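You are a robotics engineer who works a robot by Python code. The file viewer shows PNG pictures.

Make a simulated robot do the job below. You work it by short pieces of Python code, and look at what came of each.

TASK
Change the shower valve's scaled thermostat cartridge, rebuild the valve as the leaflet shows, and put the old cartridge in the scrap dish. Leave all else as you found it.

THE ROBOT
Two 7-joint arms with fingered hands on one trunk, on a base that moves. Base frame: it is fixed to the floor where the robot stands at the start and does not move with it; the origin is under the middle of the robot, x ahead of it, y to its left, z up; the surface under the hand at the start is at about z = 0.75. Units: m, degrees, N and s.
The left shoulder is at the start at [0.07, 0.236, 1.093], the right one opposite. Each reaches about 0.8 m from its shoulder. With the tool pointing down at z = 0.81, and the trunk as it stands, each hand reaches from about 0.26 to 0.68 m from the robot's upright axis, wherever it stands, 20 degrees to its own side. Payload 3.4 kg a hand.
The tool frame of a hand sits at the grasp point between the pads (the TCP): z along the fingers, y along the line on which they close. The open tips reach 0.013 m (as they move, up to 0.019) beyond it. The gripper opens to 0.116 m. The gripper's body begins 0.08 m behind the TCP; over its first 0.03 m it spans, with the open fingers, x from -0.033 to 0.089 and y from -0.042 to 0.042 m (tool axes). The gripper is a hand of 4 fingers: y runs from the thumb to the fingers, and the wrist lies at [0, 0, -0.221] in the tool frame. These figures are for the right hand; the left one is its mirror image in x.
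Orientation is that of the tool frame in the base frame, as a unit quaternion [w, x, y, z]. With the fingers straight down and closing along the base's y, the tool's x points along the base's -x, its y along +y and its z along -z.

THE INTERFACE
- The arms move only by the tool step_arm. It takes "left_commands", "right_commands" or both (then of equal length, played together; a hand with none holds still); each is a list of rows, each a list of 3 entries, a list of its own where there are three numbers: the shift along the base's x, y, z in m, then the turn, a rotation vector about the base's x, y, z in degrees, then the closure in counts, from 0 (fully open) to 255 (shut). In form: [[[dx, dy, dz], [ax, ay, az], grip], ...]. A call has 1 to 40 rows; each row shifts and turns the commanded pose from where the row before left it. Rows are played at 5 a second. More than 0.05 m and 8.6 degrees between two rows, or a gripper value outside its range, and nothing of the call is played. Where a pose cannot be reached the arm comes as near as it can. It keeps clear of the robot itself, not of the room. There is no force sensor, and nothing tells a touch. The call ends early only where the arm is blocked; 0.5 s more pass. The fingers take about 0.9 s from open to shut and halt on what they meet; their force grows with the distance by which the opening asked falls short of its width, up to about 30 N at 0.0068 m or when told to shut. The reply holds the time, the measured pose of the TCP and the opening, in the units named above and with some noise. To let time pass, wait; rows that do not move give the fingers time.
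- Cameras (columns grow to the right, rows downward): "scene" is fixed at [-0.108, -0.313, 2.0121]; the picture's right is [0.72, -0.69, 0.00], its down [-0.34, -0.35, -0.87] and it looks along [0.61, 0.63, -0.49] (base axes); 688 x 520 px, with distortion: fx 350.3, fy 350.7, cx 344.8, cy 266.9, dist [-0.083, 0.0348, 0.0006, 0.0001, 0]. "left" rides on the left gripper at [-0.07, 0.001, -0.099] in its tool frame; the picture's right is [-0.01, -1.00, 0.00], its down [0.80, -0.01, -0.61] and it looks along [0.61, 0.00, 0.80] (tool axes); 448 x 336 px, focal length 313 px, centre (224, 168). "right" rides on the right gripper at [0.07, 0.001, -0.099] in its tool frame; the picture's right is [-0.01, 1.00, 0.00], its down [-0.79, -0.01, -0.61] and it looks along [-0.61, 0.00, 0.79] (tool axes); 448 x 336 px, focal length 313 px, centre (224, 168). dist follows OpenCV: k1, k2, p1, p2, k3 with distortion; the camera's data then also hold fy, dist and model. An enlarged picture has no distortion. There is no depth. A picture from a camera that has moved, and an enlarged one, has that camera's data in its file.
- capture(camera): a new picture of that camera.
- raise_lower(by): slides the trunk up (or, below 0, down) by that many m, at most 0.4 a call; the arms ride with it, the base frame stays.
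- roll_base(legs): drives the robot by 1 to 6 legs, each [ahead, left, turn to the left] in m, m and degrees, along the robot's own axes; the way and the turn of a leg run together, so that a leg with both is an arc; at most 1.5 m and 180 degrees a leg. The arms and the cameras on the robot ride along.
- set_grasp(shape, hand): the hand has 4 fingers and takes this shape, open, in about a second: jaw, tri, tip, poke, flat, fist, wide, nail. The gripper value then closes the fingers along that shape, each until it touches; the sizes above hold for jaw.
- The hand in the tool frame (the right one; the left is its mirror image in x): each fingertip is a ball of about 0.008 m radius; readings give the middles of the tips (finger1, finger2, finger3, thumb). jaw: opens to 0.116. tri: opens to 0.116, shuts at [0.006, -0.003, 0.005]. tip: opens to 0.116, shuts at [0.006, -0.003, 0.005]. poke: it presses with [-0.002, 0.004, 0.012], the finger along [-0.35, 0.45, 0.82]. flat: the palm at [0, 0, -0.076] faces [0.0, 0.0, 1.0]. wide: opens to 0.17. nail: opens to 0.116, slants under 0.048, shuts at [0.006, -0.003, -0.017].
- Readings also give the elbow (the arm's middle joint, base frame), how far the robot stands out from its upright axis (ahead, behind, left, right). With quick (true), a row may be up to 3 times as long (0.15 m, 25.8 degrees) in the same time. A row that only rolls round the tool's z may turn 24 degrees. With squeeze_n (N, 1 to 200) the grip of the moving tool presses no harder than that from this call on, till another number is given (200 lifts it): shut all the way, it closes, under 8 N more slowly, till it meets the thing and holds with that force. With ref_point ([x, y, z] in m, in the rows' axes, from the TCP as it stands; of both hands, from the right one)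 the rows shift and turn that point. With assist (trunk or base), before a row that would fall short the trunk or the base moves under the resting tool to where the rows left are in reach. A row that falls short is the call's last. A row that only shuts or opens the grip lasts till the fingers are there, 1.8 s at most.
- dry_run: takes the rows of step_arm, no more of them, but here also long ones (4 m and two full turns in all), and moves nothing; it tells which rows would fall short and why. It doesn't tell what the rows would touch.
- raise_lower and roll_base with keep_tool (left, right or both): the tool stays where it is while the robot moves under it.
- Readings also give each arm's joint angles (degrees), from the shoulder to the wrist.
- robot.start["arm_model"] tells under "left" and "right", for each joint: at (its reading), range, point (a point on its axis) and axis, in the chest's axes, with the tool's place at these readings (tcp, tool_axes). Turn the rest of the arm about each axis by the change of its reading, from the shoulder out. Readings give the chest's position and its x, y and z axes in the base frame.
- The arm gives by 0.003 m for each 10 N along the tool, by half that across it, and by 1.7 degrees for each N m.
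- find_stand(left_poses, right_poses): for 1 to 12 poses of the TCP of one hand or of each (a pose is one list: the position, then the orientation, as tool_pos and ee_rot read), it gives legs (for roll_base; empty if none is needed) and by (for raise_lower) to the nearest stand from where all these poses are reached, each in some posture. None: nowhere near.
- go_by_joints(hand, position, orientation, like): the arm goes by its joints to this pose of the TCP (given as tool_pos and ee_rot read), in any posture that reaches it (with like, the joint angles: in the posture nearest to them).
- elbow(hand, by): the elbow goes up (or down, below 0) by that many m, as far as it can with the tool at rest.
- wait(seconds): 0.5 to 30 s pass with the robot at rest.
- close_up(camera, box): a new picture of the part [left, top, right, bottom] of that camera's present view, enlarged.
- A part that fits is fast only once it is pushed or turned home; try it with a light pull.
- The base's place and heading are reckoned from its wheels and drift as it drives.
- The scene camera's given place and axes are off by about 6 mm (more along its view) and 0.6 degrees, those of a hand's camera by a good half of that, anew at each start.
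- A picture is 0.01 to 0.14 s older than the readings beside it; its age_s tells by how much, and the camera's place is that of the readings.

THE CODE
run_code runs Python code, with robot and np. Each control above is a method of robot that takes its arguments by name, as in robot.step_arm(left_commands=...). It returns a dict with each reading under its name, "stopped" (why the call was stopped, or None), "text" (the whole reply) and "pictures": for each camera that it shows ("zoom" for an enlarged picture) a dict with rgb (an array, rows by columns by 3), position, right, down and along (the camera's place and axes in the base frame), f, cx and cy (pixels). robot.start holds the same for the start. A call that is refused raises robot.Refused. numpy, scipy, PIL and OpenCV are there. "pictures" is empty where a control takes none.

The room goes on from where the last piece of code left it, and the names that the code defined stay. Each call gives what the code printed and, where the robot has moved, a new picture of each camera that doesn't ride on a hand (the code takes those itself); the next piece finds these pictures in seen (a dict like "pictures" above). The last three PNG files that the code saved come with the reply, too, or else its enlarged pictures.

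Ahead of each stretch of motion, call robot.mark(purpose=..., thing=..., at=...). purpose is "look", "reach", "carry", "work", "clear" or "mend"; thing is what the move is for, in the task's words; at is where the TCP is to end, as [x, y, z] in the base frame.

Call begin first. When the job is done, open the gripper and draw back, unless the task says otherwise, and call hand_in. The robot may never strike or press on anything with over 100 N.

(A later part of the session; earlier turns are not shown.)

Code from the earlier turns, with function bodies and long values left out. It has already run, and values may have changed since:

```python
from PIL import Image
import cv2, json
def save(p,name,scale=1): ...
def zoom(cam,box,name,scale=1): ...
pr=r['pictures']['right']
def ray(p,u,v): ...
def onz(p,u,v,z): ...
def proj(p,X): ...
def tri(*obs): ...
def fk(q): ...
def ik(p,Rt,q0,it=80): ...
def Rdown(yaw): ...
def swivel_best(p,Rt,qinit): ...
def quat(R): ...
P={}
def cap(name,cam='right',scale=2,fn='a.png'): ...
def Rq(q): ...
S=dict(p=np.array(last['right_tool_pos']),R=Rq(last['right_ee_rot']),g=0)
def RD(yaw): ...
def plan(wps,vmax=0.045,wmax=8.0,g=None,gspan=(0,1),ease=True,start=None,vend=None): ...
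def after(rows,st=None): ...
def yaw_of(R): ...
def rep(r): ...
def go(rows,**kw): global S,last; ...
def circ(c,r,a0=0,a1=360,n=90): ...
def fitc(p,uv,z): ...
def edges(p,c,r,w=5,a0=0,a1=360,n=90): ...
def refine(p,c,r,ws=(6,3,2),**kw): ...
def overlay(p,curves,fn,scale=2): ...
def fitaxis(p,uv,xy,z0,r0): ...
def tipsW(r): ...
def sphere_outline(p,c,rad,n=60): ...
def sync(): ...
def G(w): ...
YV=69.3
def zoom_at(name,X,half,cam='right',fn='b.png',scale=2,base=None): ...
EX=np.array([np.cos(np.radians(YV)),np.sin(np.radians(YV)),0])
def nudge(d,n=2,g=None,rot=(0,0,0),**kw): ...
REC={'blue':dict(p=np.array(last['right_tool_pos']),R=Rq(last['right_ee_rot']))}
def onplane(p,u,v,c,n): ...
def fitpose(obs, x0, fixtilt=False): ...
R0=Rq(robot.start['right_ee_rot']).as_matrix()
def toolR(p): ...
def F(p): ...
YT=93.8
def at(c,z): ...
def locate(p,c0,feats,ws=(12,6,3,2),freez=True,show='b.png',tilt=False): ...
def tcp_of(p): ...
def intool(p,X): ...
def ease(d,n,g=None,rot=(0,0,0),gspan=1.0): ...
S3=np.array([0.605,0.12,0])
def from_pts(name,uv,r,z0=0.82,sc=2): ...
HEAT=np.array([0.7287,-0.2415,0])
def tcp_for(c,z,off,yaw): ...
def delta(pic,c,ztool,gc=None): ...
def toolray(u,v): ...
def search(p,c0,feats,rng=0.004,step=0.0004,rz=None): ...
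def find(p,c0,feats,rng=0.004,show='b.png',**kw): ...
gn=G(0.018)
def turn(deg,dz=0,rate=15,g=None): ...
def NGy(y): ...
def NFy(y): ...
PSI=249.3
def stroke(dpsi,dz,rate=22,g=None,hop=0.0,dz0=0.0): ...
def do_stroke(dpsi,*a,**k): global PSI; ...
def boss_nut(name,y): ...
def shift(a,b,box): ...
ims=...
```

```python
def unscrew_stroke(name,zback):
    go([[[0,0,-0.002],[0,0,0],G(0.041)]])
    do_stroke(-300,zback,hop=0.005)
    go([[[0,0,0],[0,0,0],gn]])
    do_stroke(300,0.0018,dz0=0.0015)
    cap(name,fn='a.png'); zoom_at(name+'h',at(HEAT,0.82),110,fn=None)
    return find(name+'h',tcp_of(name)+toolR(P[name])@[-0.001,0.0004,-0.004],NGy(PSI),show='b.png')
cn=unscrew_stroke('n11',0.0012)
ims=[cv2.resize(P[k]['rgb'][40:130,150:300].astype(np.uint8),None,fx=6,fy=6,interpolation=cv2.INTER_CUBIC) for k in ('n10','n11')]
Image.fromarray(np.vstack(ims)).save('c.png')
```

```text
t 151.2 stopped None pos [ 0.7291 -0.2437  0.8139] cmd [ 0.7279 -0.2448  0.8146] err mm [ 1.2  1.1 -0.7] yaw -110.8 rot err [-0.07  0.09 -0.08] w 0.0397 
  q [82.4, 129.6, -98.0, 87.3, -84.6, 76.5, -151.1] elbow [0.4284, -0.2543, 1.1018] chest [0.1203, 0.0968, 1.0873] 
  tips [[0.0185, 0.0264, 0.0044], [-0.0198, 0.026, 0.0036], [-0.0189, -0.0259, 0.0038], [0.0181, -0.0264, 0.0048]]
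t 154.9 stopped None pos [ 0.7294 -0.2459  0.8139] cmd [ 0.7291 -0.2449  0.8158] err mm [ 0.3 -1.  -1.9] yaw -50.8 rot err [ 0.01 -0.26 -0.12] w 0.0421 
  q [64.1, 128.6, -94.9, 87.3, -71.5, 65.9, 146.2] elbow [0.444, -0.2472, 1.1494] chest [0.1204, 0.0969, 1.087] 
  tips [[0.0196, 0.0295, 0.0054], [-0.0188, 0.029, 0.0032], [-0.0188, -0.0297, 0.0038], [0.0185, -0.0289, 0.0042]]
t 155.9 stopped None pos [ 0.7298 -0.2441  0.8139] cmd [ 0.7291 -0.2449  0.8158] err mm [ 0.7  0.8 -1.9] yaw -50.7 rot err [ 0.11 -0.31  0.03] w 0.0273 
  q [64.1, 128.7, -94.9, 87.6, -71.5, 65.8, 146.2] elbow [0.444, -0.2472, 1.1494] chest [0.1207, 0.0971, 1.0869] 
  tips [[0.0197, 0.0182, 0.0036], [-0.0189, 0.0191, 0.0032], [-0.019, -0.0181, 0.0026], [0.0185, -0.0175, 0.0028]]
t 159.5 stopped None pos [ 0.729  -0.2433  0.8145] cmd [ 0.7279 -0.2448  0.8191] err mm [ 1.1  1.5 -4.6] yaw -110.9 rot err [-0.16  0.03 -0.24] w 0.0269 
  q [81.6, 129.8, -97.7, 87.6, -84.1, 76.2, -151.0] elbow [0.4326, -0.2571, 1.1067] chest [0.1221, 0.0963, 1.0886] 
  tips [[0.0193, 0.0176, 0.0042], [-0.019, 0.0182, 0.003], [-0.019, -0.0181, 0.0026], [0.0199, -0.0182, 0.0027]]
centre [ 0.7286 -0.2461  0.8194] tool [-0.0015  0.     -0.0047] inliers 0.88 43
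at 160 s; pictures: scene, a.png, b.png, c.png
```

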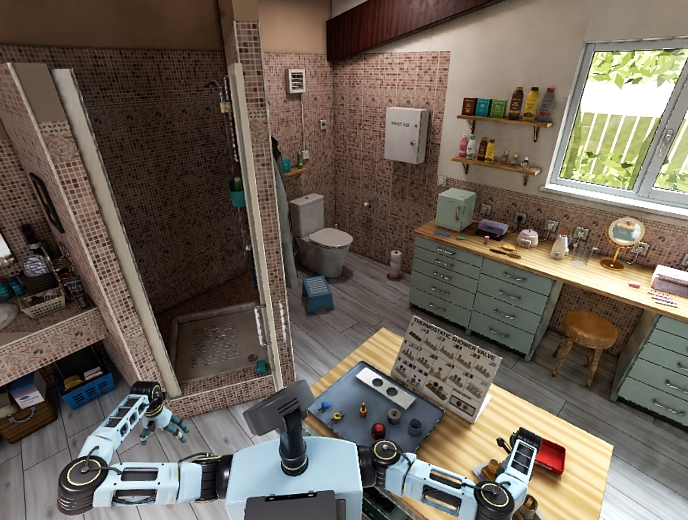

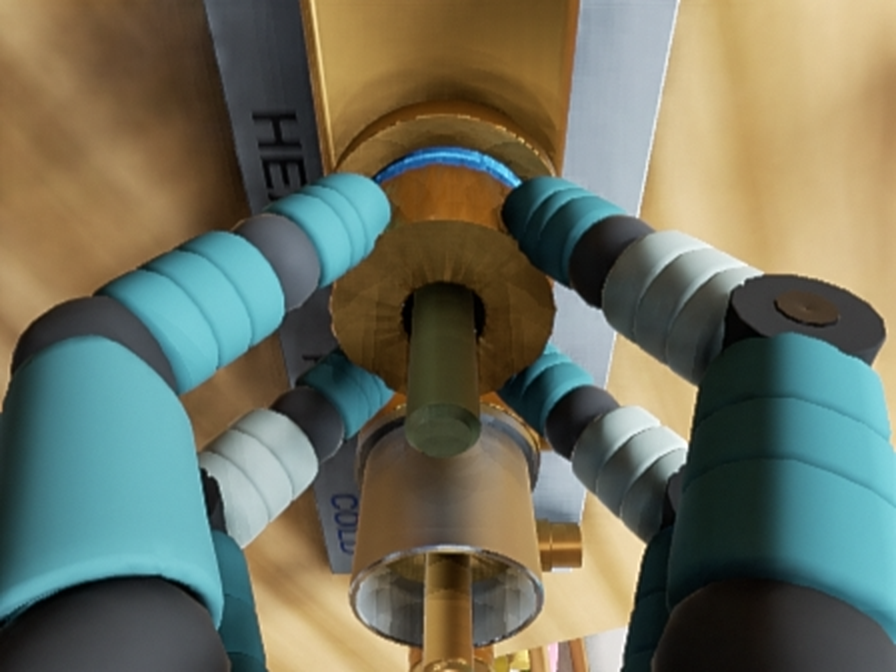

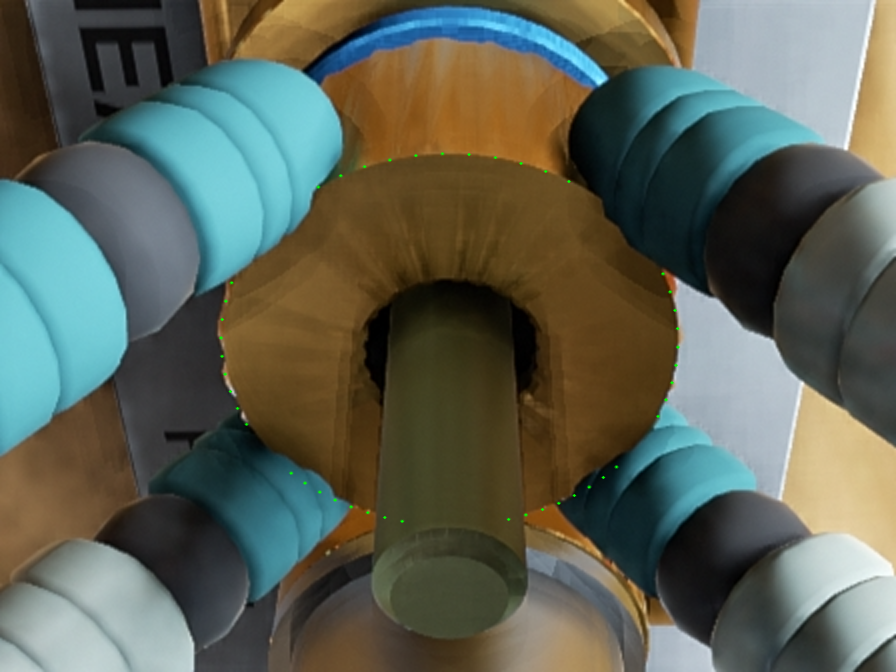

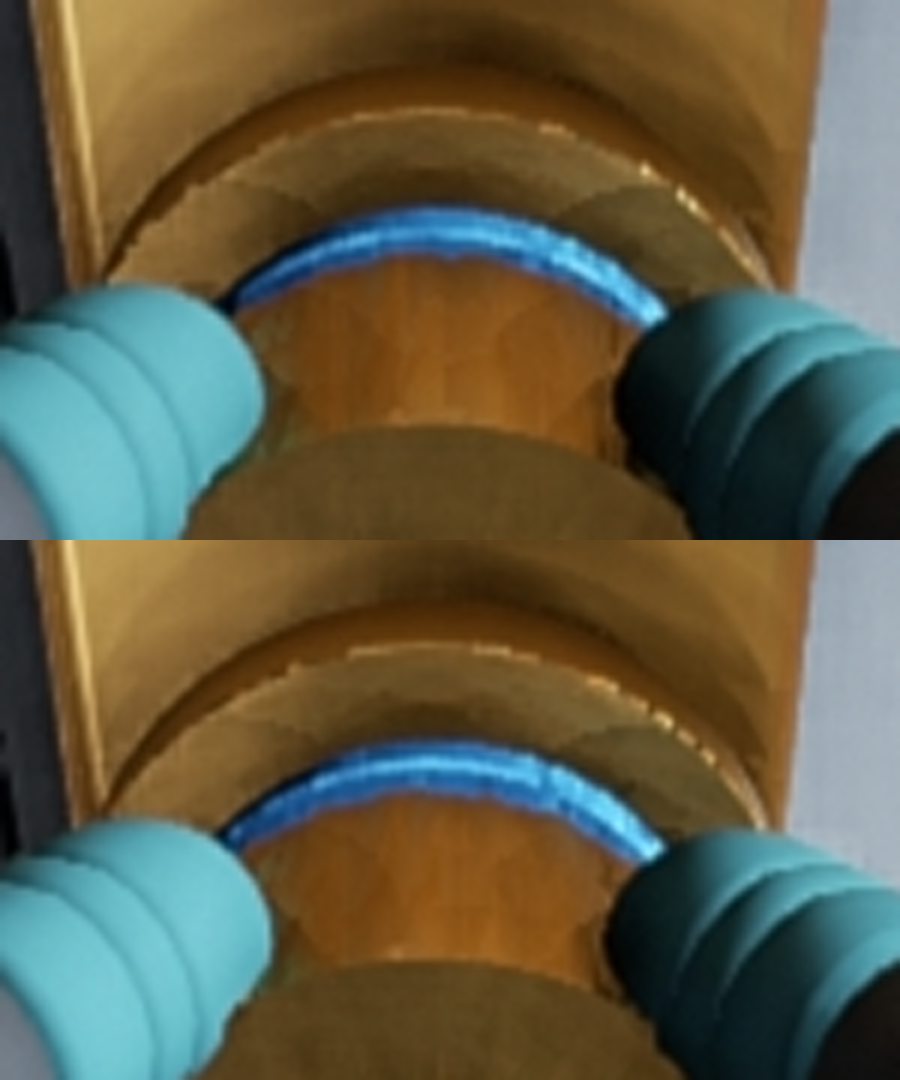

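```python
go([[[0,0,0.0015],[0,0,0],gn]]*2)
cap('n12',fn='a.png')
for n,b in dict(HE=(115,50,155,95),COLD=(160,245,180,288),sleeve=(175,270,275,330),stem=(200,195,245,235)).items(): print(n,shift('n11','n12',b))
```

```text
t 160.6 stopped None pos [ 0.729  -0.2433  0.8148] cmd [ 0.7279 -0.2448  0.8221] err mm [ 1.1  1.5 -7.3] yaw -111.0 rot err [-0.22  0.12 -0.33] w 0.0269 
  q [81.5, 130.0, -97.5, 87.8, -84.0, 76.3, -150.8] elbow [0.4334, -0.2568, 1.1087] chest [0.1218, 0.0966, 1.0897] 
  tips [[0.0193, 0.0176, 0.0042], [-0.019, 0.0182, 0.003], [-0.019, -0.0181, 0.0026], [0.0197, -0.0172, 0.0037]]
HE (array([ 0.42, -0.11]), 0.992)
COLD (array([ 0.28, -0.59]), 0.987)
sleeve (array([ 0.06, -0.46]), 0.995)
stem (array([-0.26, -0.4 ]), 0.991)
at 161 s; pictures: scene, a.png
```

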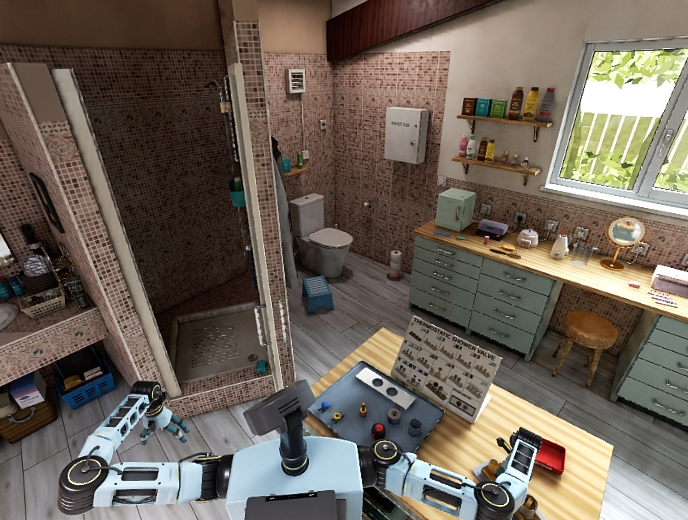

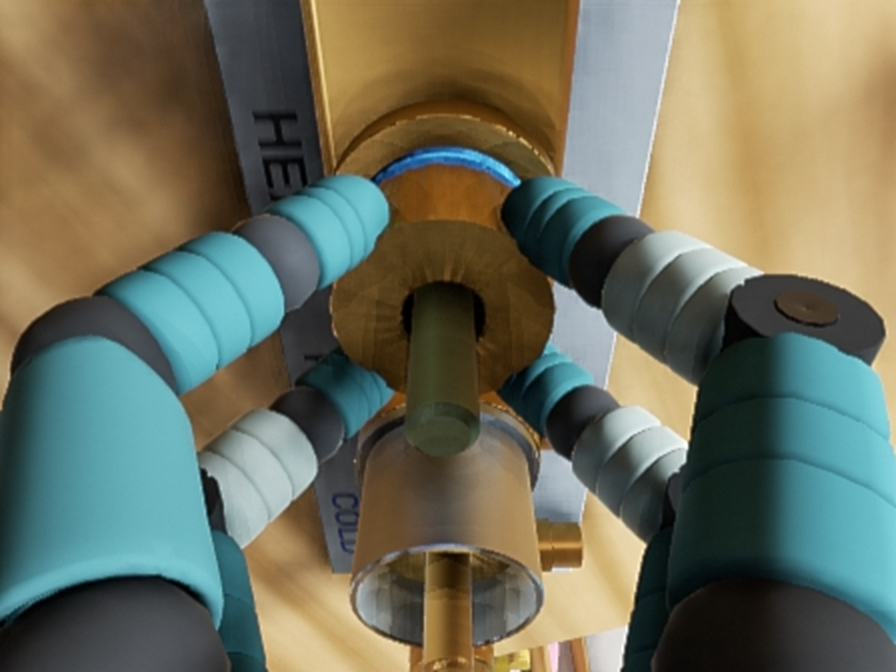

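```python
def unscrew_stroke(name,ztarget):
    go([[[0,0,float(ztarget-S['p'][2])],[0,0,0],G(0.041)]])
    do_stroke(-300,0.0,hop=0.005)
    go([[[0,0,0],[0,0,0],gn]])
    do_stroke(300,0.0018,dz0=0.0015)
    cap(name,fn='a.png'); zoom_at(name+'h',at(HEAT,0.82),110,fn=None)
    return find(name+'h',tcp_of(name)+toolR(P[name])@[-0.001,0.0004,-0.004],NGy(PSI),show='b.png')
cn=unscrew_stroke('n13',0.8170)
for n,b in dict(COLD=(160,245,180,288),sleeve=(175,270,275,330),stem=(200,195,245,235)).items():
    try: print(n,shift('n11','n13',b))
    except Exception as e: print(n,'no match')
ims=[cv2.resize(P[k]['rgb'][40:130,150:300].astype(np.uint8),None,fx=6,fy=6,interpolation=cv2.INTER_CUBIC) for k in ('n11','n13')]
Image.fromarray(np.vstack(ims)).save('c.png')
```

```text
t 161.4 stopped None pos [ 0.7279 -0.2436  0.8169] cmd [ 0.7279 -0.2448  0.817 ] err mm [-0.   1.2 -0.1] yaw -111.0 rot err [-0.09 -0.07 -0.33] w 0.0404 
  q [81.5, 129.8, -97.6, 87.4, -83.8, 76.2, -151.1] elbow [0.4314, -0.2567, 1.1055] chest [0.1202, 0.098, 1.0898] 
  tips [[0.0194, 0.0269, 0.0038], [-0.0192, 0.0261, 0.0033], [-0.0189, -0.0261, 0.004], [0.0193, -0.027, 0.004]]
t 165.1 stopped None pos [ 0.7309 -0.2449  0.8161] cmd [ 0.7291 -0.2449  0.817 ] err mm [ 1.8  0.  -0.9] yaw -50.9 rot err [-0.26 -0.01 -0.23] w 0.0402 
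  q [64.8, 128.2, -94.8, 86.9, -72.3, 66.8, 146.7] elbow [0.4446, -0.2455, 1.1468] chest [0.1203, 0.098, 1.0896] 
  tips [[0.019, 0.0281, 0.0052], [-0.0189, 0.0279, 0.0049], [-0.0193, -0.0279, 0.0047], [0.0186, -0.0284, 0.0054]]
t 166.5 stopped None pos [ 0.7301 -0.2451  0.8155] cmd [ 0.7291 -0.2449  0.817 ] err mm [ 1.  -0.2 -1.5] yaw -50.8 rot err [-0.15 -0.05 -0.12] w 0.0267 
  q [64.9, 128.3, -94.9, 87.0, -72.3, 66.6, 146.6] elbow [0.4446, -0.2455, 1.1468] chest [0.1205, 0.098, 1.0896] 
  tips [[0.019, 0.0203, 0.0039], [-0.0196, 0.0159, 0.0029], [-0.0188, -0.0167, 0.0038], [0.0202, -0.0187, 0.0033]]
t 170.2 stopped None pos [ 0.7299 -0.2452  0.8166] cmd [ 0.7279 -0.2448  0.8203] err mm [ 2.  -0.4 -3.7] yaw -110.6 rot err [-0.28 -0.2   0.08] w 0.0267 
  q [83.4, 129.9, -98.1, 87.3, -85.3, 76.9, -151.3] elbow [0.431, -0.2572, 1.1046] chest [0.1198, 0.0967, 1.0914] 
  tips [[0.0186, 0.0186, 0.0048], [-0.0196, 0.0159, 0.0029], [-0.0188, -0.0167, 0.0038], [0.0183, -0.019, 0.0032]]
centre [ 0.7291 -0.2461  0.8207] tool [-0.0008  0.0001 -0.0041] inliers 0.96 51 
COLD (array([-1.09, -2.85]), 0.975)
sleeve (array([-1.24, -4.87]), 0.976)
stem (array([-1.46, -5.81]), 0.942)
at 170 s; pictures: scene, a.png, b.png, c.png
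```

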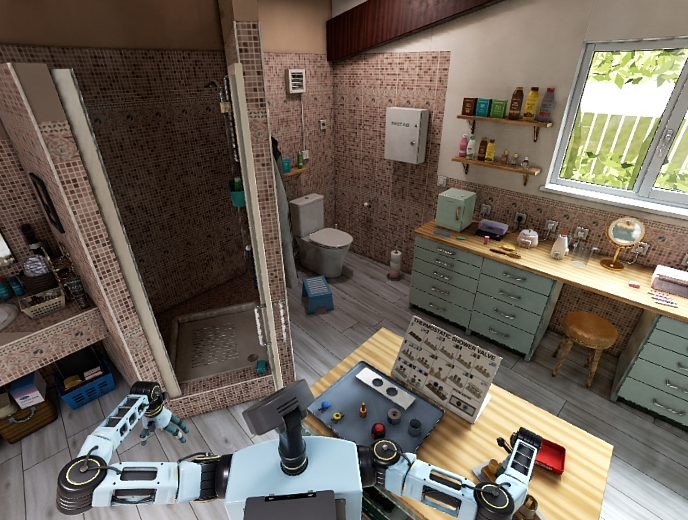

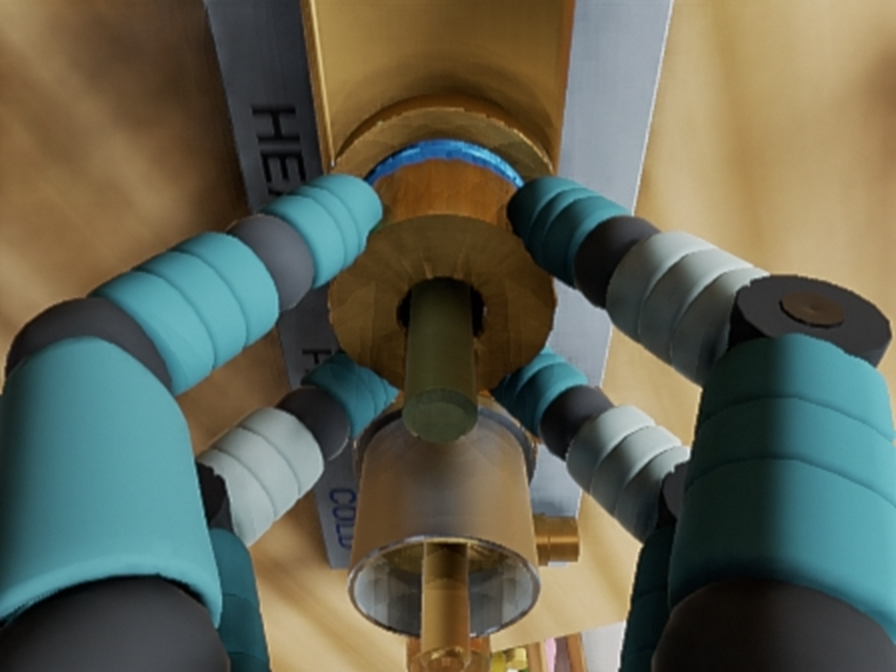

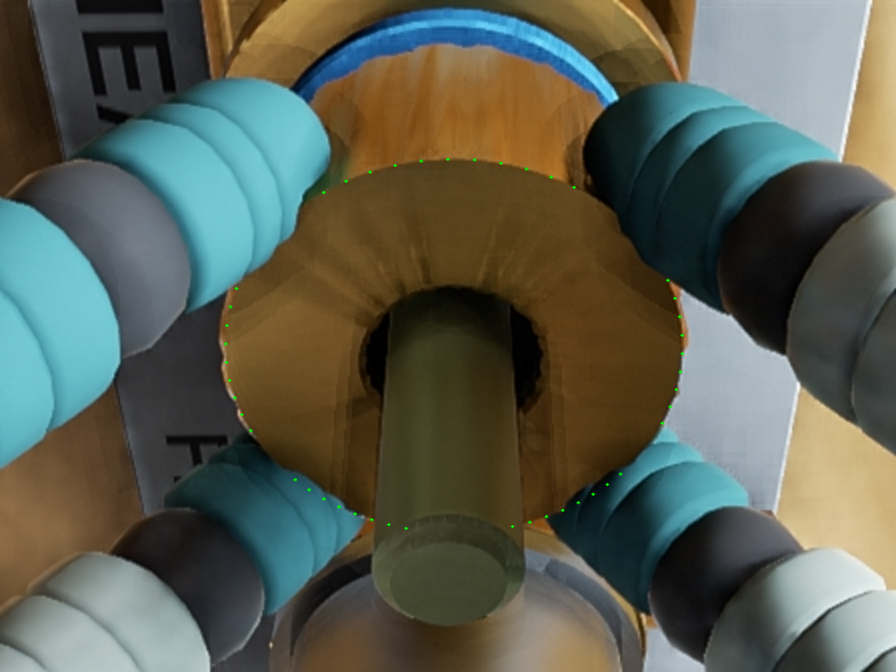

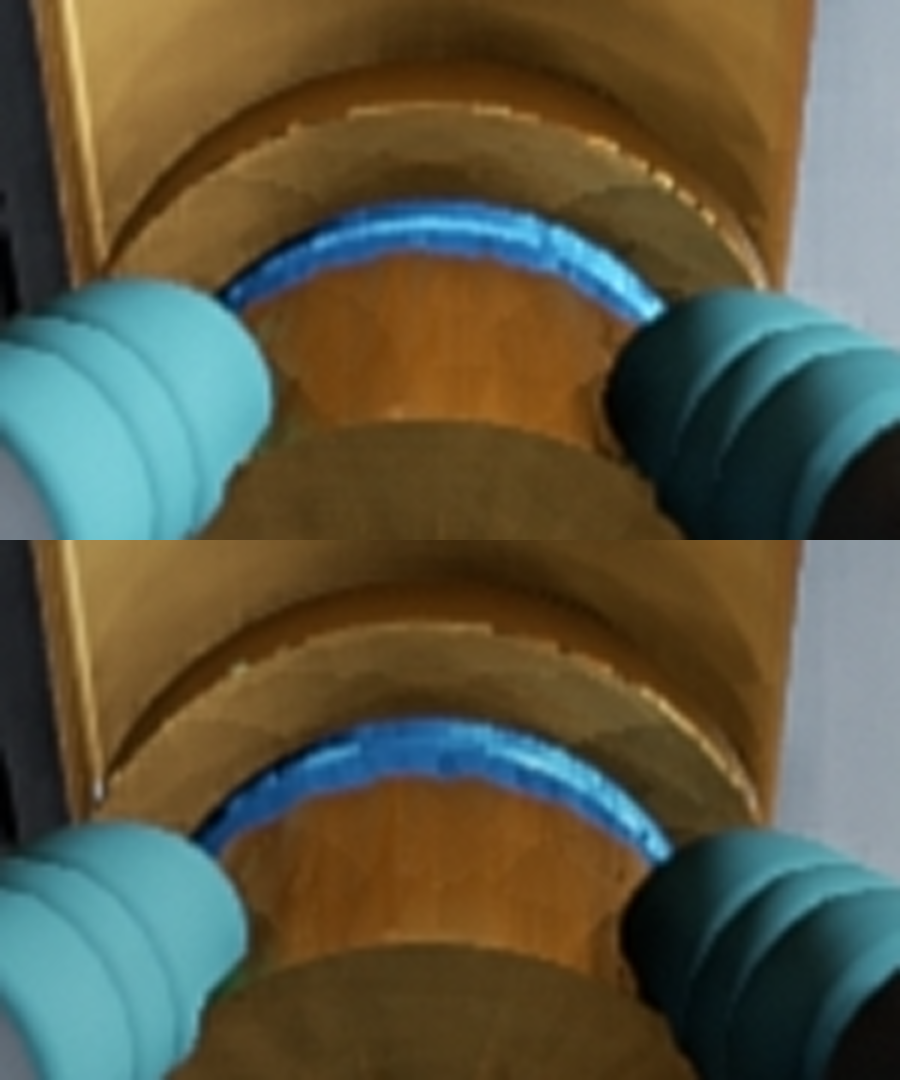

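```python
cn=unscrew_stroke('n14',0.8182)
ims=[cv2.resize(P[k]['rgb'][40:130,150:300].astype(np.uint8),None,fx=6,fy=6,interpolation=cv2.INTER_CUBIC) for k in ('n13','n14')]
Image.fromarray(np.vstack(ims)).save('c.png')
```

```text
t 171.0 stopped None pos [ 0.7281 -0.2443  0.8157] cmd [ 0.7279 -0.2448  0.8182] err mm [ 0.2  0.5 -2.5] yaw -110.8 rot err [-0.35 -0.1  -0.08] w 0.0415 
  q [83.4, 129.9, -98.3, 87.3, -85.3, 76.7, -151.2] elbow [0.431, -0.2572, 1.1046] chest [0.1196, 0.0969, 1.0914] 
  tips [[0.0184, 0.0269, 0.0042], [-0.0194, 0.0261, 0.0042], [-0.0196, -0.0263, 0.0044], [0.0182, -0.0283, 0.0036]]
t 174.6 stopped None pos [ 0.7286 -0.2454  0.8167] cmd [ 0.7291 -0.2449  0.8182] err mm [-0.5 -0.5 -1.5] yaw -50.7 rot err [-0.21  0.1   0.03] w 0.0408 
  q [64.2, 128.7, -94.3, 87.4, -71.9, 66.9, 146.6] elbow [0.4476, -0.248, 1.1506] chest [0.12, 0.0963, 1.0873] 
  tips [[0.0199, 0.029, 0.0048], [-0.0195, 0.0291, 0.0047], [-0.0185, -0.0286, 0.0054], [0.0177, -0.0287, 0.0055]]
t 175.8 stopped None pos [ 0.7289 -0.2455  0.8165] cmd [ 0.7291 -0.2449  0.8182] err mm [-0.2 -0.6 -1.7] yaw -50.7 rot err [-0.1   0.05  0.03] w 0.0263 
  q [64.3, 128.7, -94.4, 87.4, -71.8, 66.8, 146.4] elbow [0.4446, -0.2448, 1.1484] chest [0.1202, 0.0963, 1.0873] 
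  tips [[0.0187, 0.0189, 0.004], [-0.0183, 0.0183, 0.0042], [-0.0189, -0.018, 0.0046], [0.019, -0.0188, 0.0036]]
t 179.4 stopped None pos [ 0.7278 -0.2431  0.8182] cmd [ 0.7279 -0.2448  0.8215] err mm [-0.1  1.7 -3.3] yaw -110.6 rot err [-0.09 -0.07  0.08] w 0.0262 
  q [83.5, 130.2, -97.6, 87.7, -85.4, 77.4, -151.2] elbow [0.4286, -0.2587, 1.1044] chest [0.1201, 0.0972, 1.0897] 
  tips [[0.0187, 0.0189, 0.004], [-0.0183, 0.0183, 0.0042], [-0.0196, -0.0167, 0.0034], [0.0188, -0.0179, 0.0028]]
centre [ 0.7297 -0.2466  0.8217] tool [-0.0019  0.0006 -0.0039] inliers 0.91 53
at 179 s; pictures: scene, a.png, b.png, c.png
```

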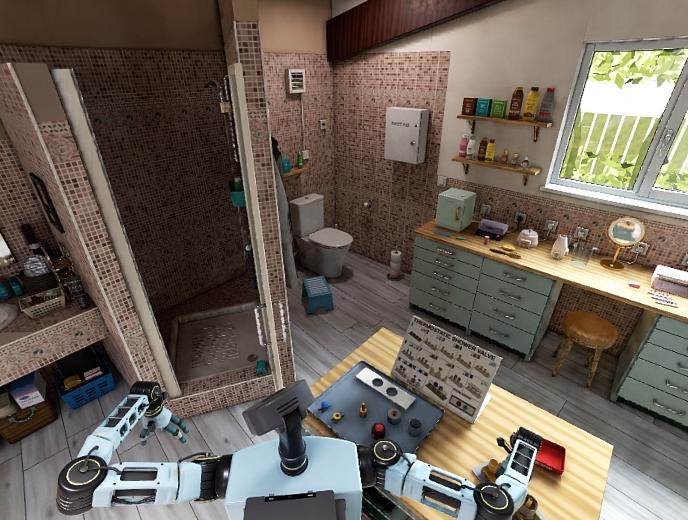

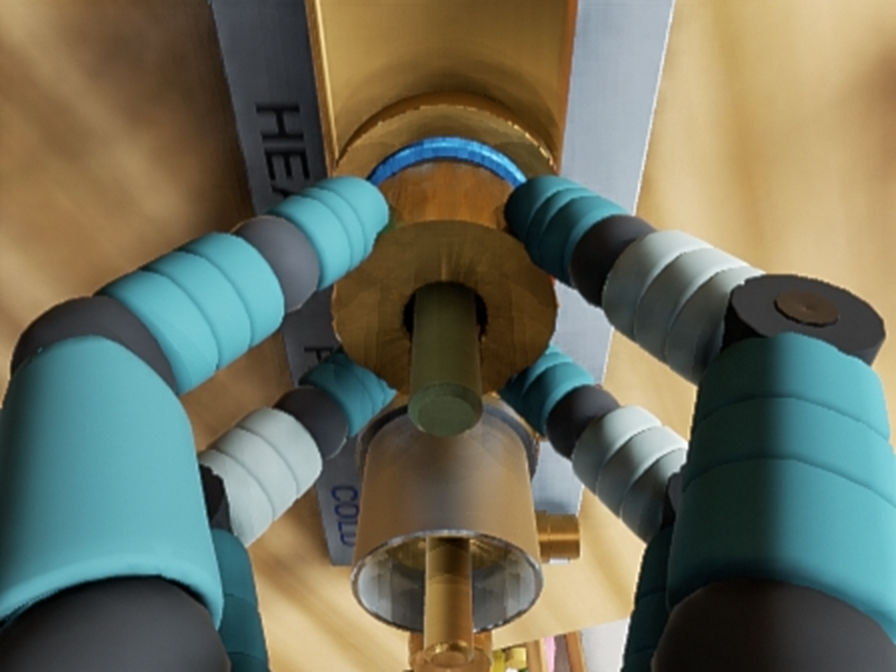

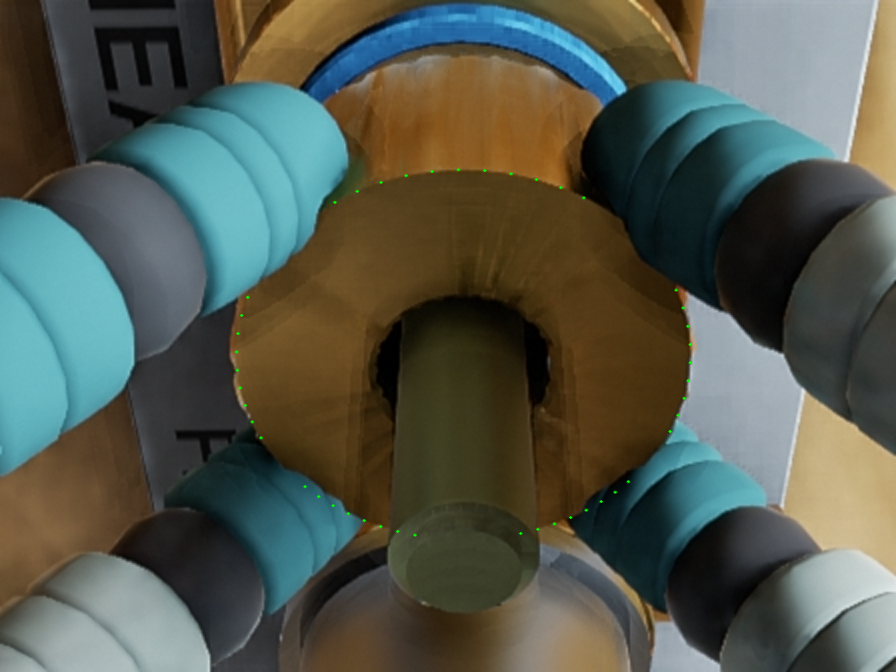

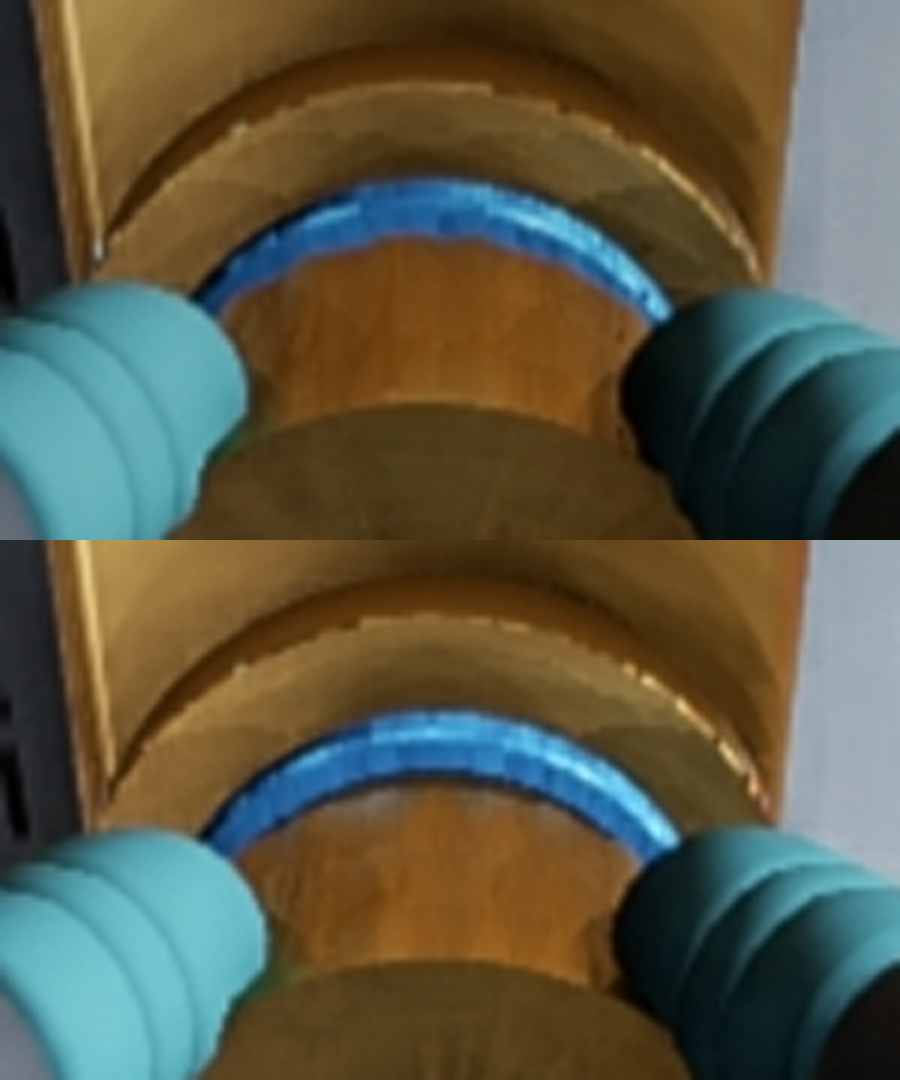

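```python
go([[[0,0,0.0015],[0,0,0],gn]]*2)
cap('n15',fn='a.png')
for n,b in dict(HE=(115,50,155,95),COLD=(160,245,180,288),sleeve=(175,270,275,330),stem=(200,185,245,225)).items():
    try: print(n,shift('n14','n15',b))
    except Exception as e: print(n,'no match')
```

```text
t 180.5 stopped None pos [ 0.7295 -0.2442  0.8213] cmd [ 0.7279 -0.2448  0.8245] err mm [ 1.6  0.6 -3.2] yaw -110.8 rot err [-0.25 -0.04 -0.08] w 0.0266 
  q [83.3, 130.1, -97.2, 87.6, -85.3, 77.8, -151.2] elbow [0.433, -0.2556, 1.1061] chest [0.1201, 0.0972, 1.0897] 
  tips [[0.0187, 0.0189, 0.004], [-0.0183, 0.0183, 0.0042], [-0.0189, -0.0176, 0.0042], [0.0188, -0.0179, 0.0028]]
HE (array([ 0.03, -1.48]), 0.988)
COLD (array([-0.48, -2.55]), 0.975)
sleeve (array([-0.92, -3.79]), 0.978)
stem (array([-1.55, -3.44]), 0.94)
at 180 s; pictures: scene, a.png
```

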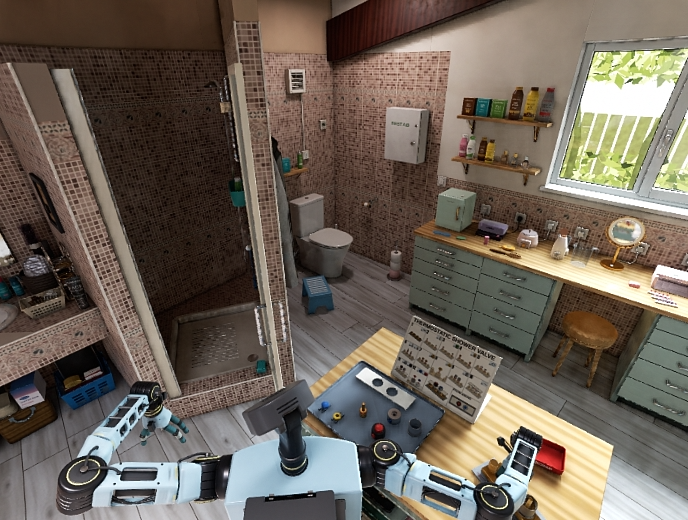

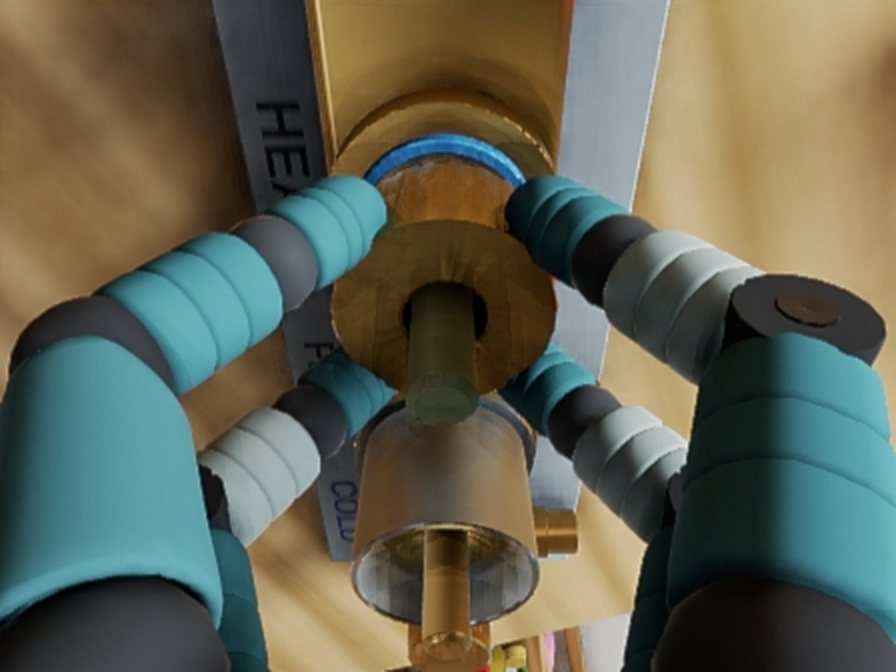

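```python
DEL=np.array([0.0030,0.0016,-0.0038]); CP=R0.T@(pr['position']-np.array(robot.start['right_tool_pos']))+DEL
GC=np.array([0.0011,0.0002,0]); AX=np.zeros(3)
HEAT=np.array([0.7284,-0.2440,0]); FLOW=HEAT-0.0813*EX
YV2=YV+180; YT2=YT+180
zn=0.757+0.024-0.0039
robot.mark(purpose='carry',thing='nut',at=list(at(S3,zn)))
sync()
rows=[[[0,0,d],[0,0,0],gn] for d in (0.003,0.006,0.01,0.014,0.016,0.014)]
rows+=plan([(at(HEAT,0.892)+0.04*EX,RD(251)),([0.675,-0.04,0.875],RD(262)),(at(S3,0.825)+[0.008,-0.015,0],RD(272)),(at(S3,zn+0.012),RD(YT2))],vmax=0.042,start=after(rows))
rows+=[[[0,0,d],[0,0,0],gn] for d in (-0.005,-0.004,-0.003)]
d=robot.dry_run(right_commands=rows); print(d['text'])
if 'every row' in d['text']:
    go(rows)
    cap('n16',fn='a.png'); zoom_at('n16h',at(S3,0.78),110,fn=None)
    cn=find('n16h',tcp_of('n16')+toolR(P['n16'])@[0,0.0004,-0.004],NGy(YT2),show='b.png')
    P['v_cart']=zoom('scene',[484,460,540,502],'c.png',1.6)
```

```text
every row is in reach
right fingertips at the last pose, as now bent (base frame): [[0.622, 0.14, 0.774], [0.623, 0.102, 0.774], [0.588, 0.099, 0.774], [0.585, 0.137, 0.775]]
t 186.4 stopped None pos [0.6052 0.119  0.7785] cmd [0.605  0.12   0.7771] err mm [ 0.2 -1.   1.4] yaw -86.3 rot err [-0.15 -0.33 -0.07] w 0.026 
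  q [67.3, 96.7, -86.9, 131.0, -101.4, 73.7, -96.2] elbow [0.5593, -0.1717, 1.0906] chest [0.1212, 0.0973, 1.087] 
  tips [[0.0198, 0.0184, 0.0038], [-0.0194, 0.0169, 0.0035], [-0.0195, -0.0169, 0.0036], [0.0188, -0.0179, 0.0028]]
centre [0.6053 0.1196 0.7816] tool [ 0.0003  0.0003 -0.0043] inliers 0.94 51
at 186 s; pictures: scene, a.png, b.png, c.png
```

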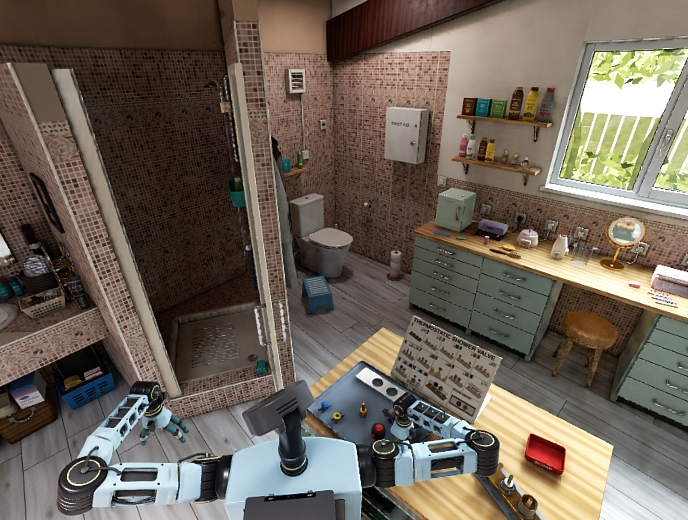

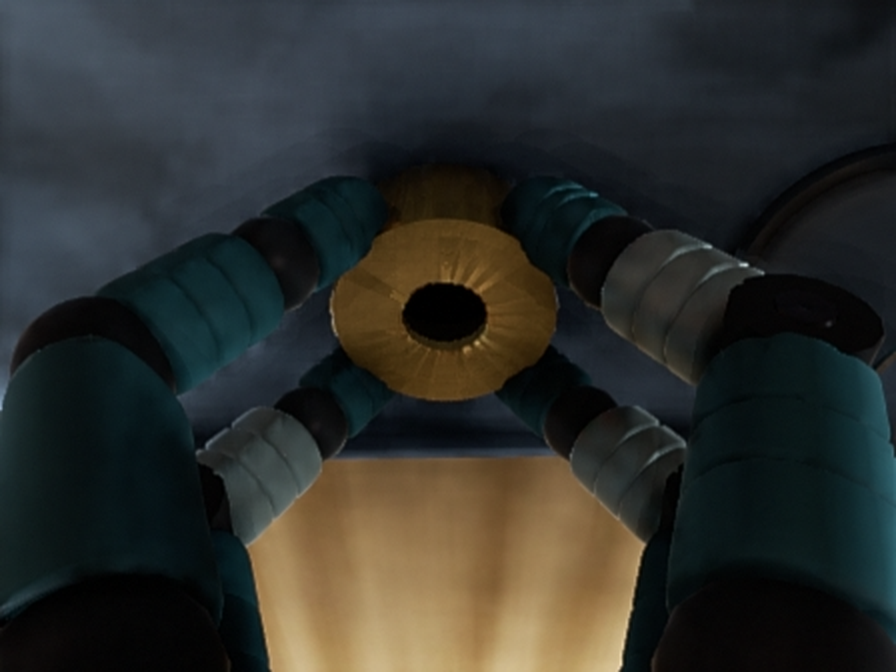

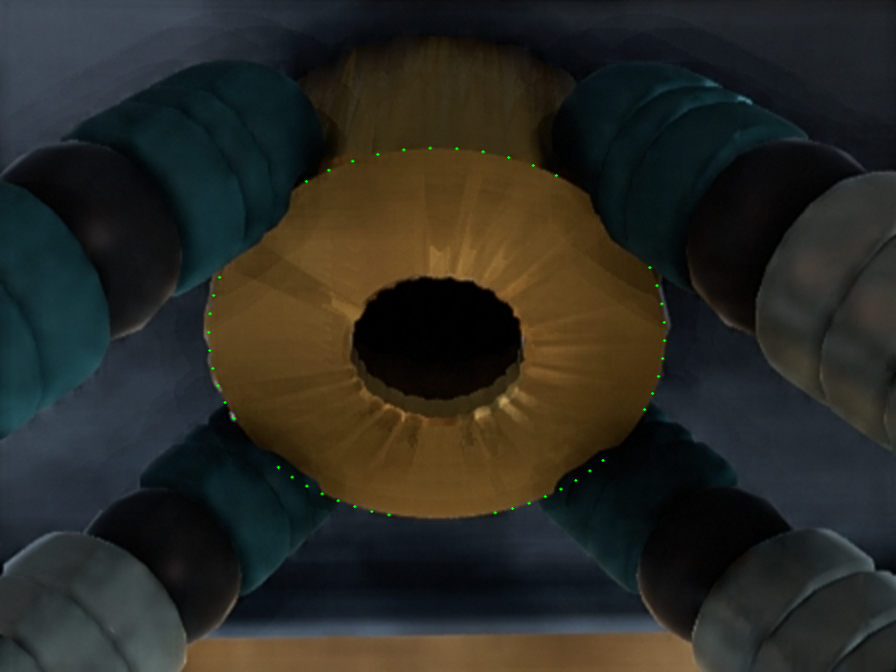

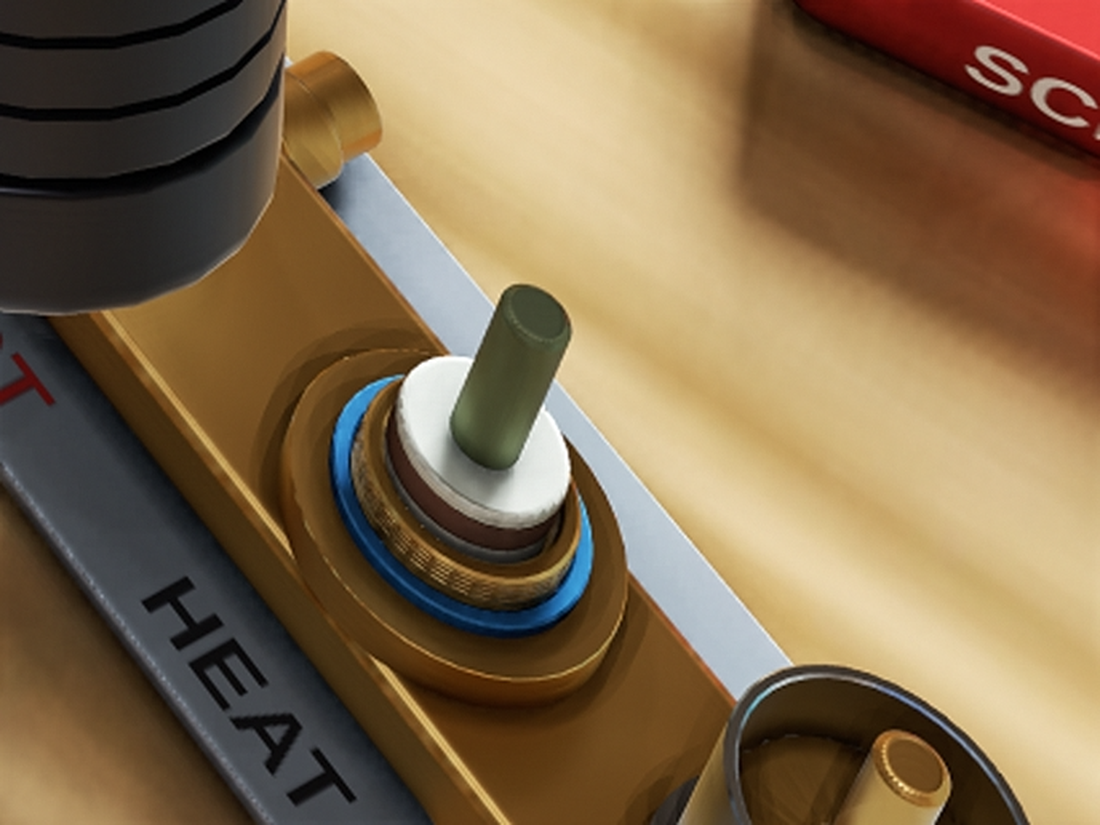

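```python
REC['nut_rest']=cn.copy()
PN=np.array([0.0201,0.0002,0])
robot.mark(purpose='clear',thing='nut',at=list(at(S3,0.82)))
go([[[0,0,0],[0,0,0],G(0.044)]])
robot.mark(purpose='reach',thing='old cartridge',at=list(tcp_for(HEAT,0.838,PN,YV2)))
go(plan([(at(S3,0.815),RD(YT2)),([0.675,-0.05,0.875],RD(262)),(tcp_for(HEAT,0.885,PN,YV2)+0.04*EX,RD(250)),(tcp_for(HEAT,0.868,PN,YV2),RD(YV2))],g=G(0.034),gspan=(0.4,0.9)))
cap('o1',fn='a.png'); zoom_at('o1h',at(HEAT,0.815),75,fn='b.png')
```

```text
t 187.7 stopped None pos [0.6055 0.1186 0.7786] cmd [0.605  0.12   0.7771] err mm [ 0.5 -1.4  1.5] yaw -86.4 rot err [-0.07 -0.25 -0.24] w 0.0449 
  q [67.3, 96.9, -86.8, 131.0, -101.4, 73.7, -96.3] elbow [0.5609, -0.1708, 1.0897] chest [0.1211, 0.0973, 1.0871] 
  tips [[0.0191, 0.0299, 0.0045], [-0.0185, 0.0305, 0.0042], [-0.0188, -0.0292, 0.0039], [0.0186, -0.0308, 0.0037]]
t 191.4 stopped None pos [ 0.7194 -0.2611  0.8693] cmd [ 0.7211 -0.2627  0.868 ] err mm [-1.7  1.6  1.3] yaw -110.6 rot err [0.09 0.07 0.08] w 0.0339 
  q [79.9, 133.7, -89.1, 87.5, -82.6, 84.0, -154.4] elbow [0.4151, -0.2604, 1.1174] chest [0.1197, 0.0969, 1.0902] 
  tips [[0.0191, 0.0256, 0.0054], [-0.0197, 0.0252, 0.0056], [-0.0191, -0.0261, 0.0049], [0.0195, -0.025, 0.005]]
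at 191 s; pictures: scene, a.png, b.png
```

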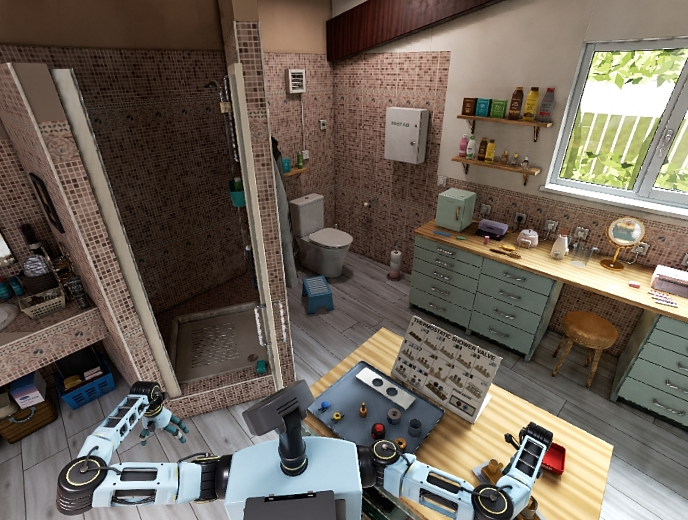

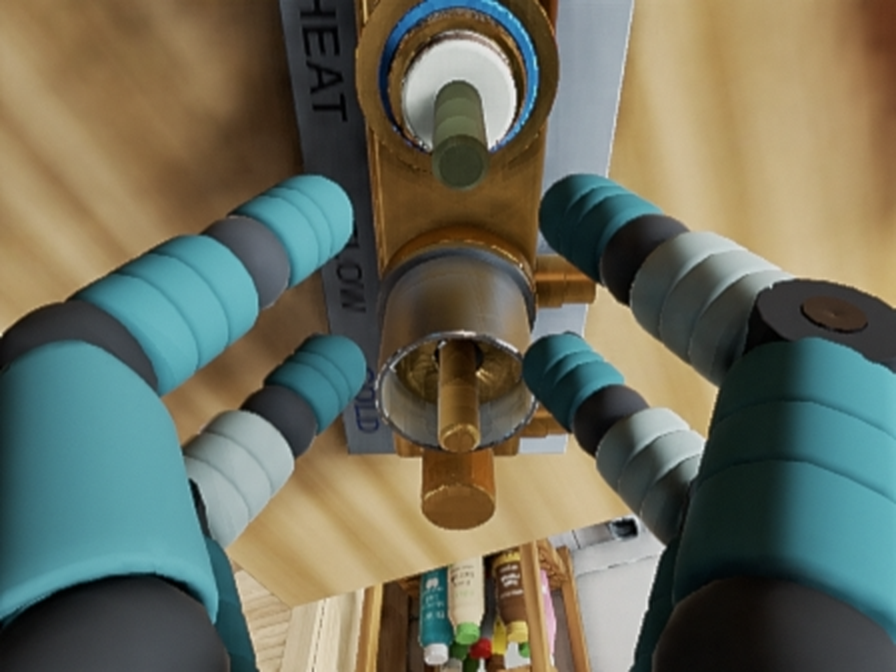

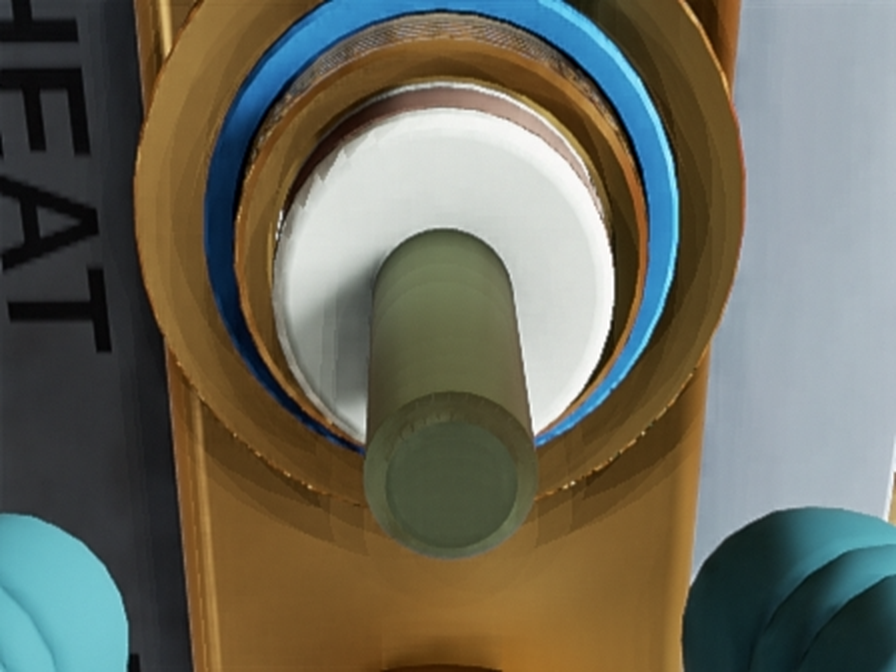

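```python
cb0=from_pts('o1h',[(135,195),(745,195),(240,440),(640,440),(330,495),(570,488),(180,15),(700,15)],0.0296); print(cb0)
BF=lambda y:[(0.0296,0,y+15,y+125),(0.0296,0,y-125,y-15)]
cb0=locate('o1h',cb0,BF(YV2),ws=(2,1.5),show='a.png')
p=F('o1h')
for n,uv in dict(body_top=[(274,290),(614,285),(443,107),(330,405),(565,400)],neck_top=[(234,255),(648,250),(441,39),(300,400),(590,395)],neck_in=[(272,240),(612,240),(441,78)],oring=[(204,230),(678,225),(280,405),(600,405)],stem_out=[(363,475),(538,475),(450,391),(450,560)],stem_flat=[(386,485),(518,485),(452,422),(452,548)],stem_foot=[(373,295),(513,295),(443,228)]).items():
    zr,res=fitaxis(p,np.array(uv)/2,cb0,{'stem_out':0.848,'stem_flat':0.849}.get(n,0.80),0.015 if 'stem' not in n else 0.006); print(n,zr,'dz',round(zr[0]-cb0[2],4),res)
cs=from_pts('o1h',[(363,475),(538,475),(450,391),(450,560)],0.0061); print('stem',cs,intool('o1h',cs))
print(fitc(p,np.array([(363,475),(538,475),(450,391),(450,560)])/2,0.8485), fitc(p,np.array([(274,290),(614,285),(443,107),(330,405),(565,400)])/2,0.808))
```

```text
[ 0.7306 -0.2414  0.7856]
centre [ 0.7304 -0.242   0.7843] tool [0.0215 0.0038 0.085 ] inliers 0.79 52 
body_top [0.8036 0.015 ] dz 0.0193 [-0.07  0.29 -0.08 -0.35  0.21]
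neck_top [0.7959 0.0189] dz 0.0115 [ 0.21  0.16 -0.15 -0.29  0.08]
neck_in [0.7962 0.0157] dz 0.0118 [-0.07  0.06  0.01]
oring [0.7889 0.0225] dz 0.0045 [-0.03  0.04 -0.06  0.05]
stem_out [0.8474 0.0062] dz 0.0631 [-0.23  0.21  0.02 -0.  ]
stem_flat [0.8489 0.0046] dz 0.0646 [-0.29  0.31  0.   -0.02]
stem_foot [0.8072 0.0061] dz 0.0229 [-0.07  0.06  0.01]
stem [ 0.7307 -0.2415  0.8487] [0.0222 0.0038 0.0207]
(array([ 0.7307, -0.2416,  0.8485]), np.float64(0.006108693478490621), np.float64(7.443358221584558e-06)) (array([ 0.731 , -0.2408,  0.808 ]), np.float64(0.014628470730643111), np.float64(0.00011544923816727748))
at 191 s; pictures: a.png
```

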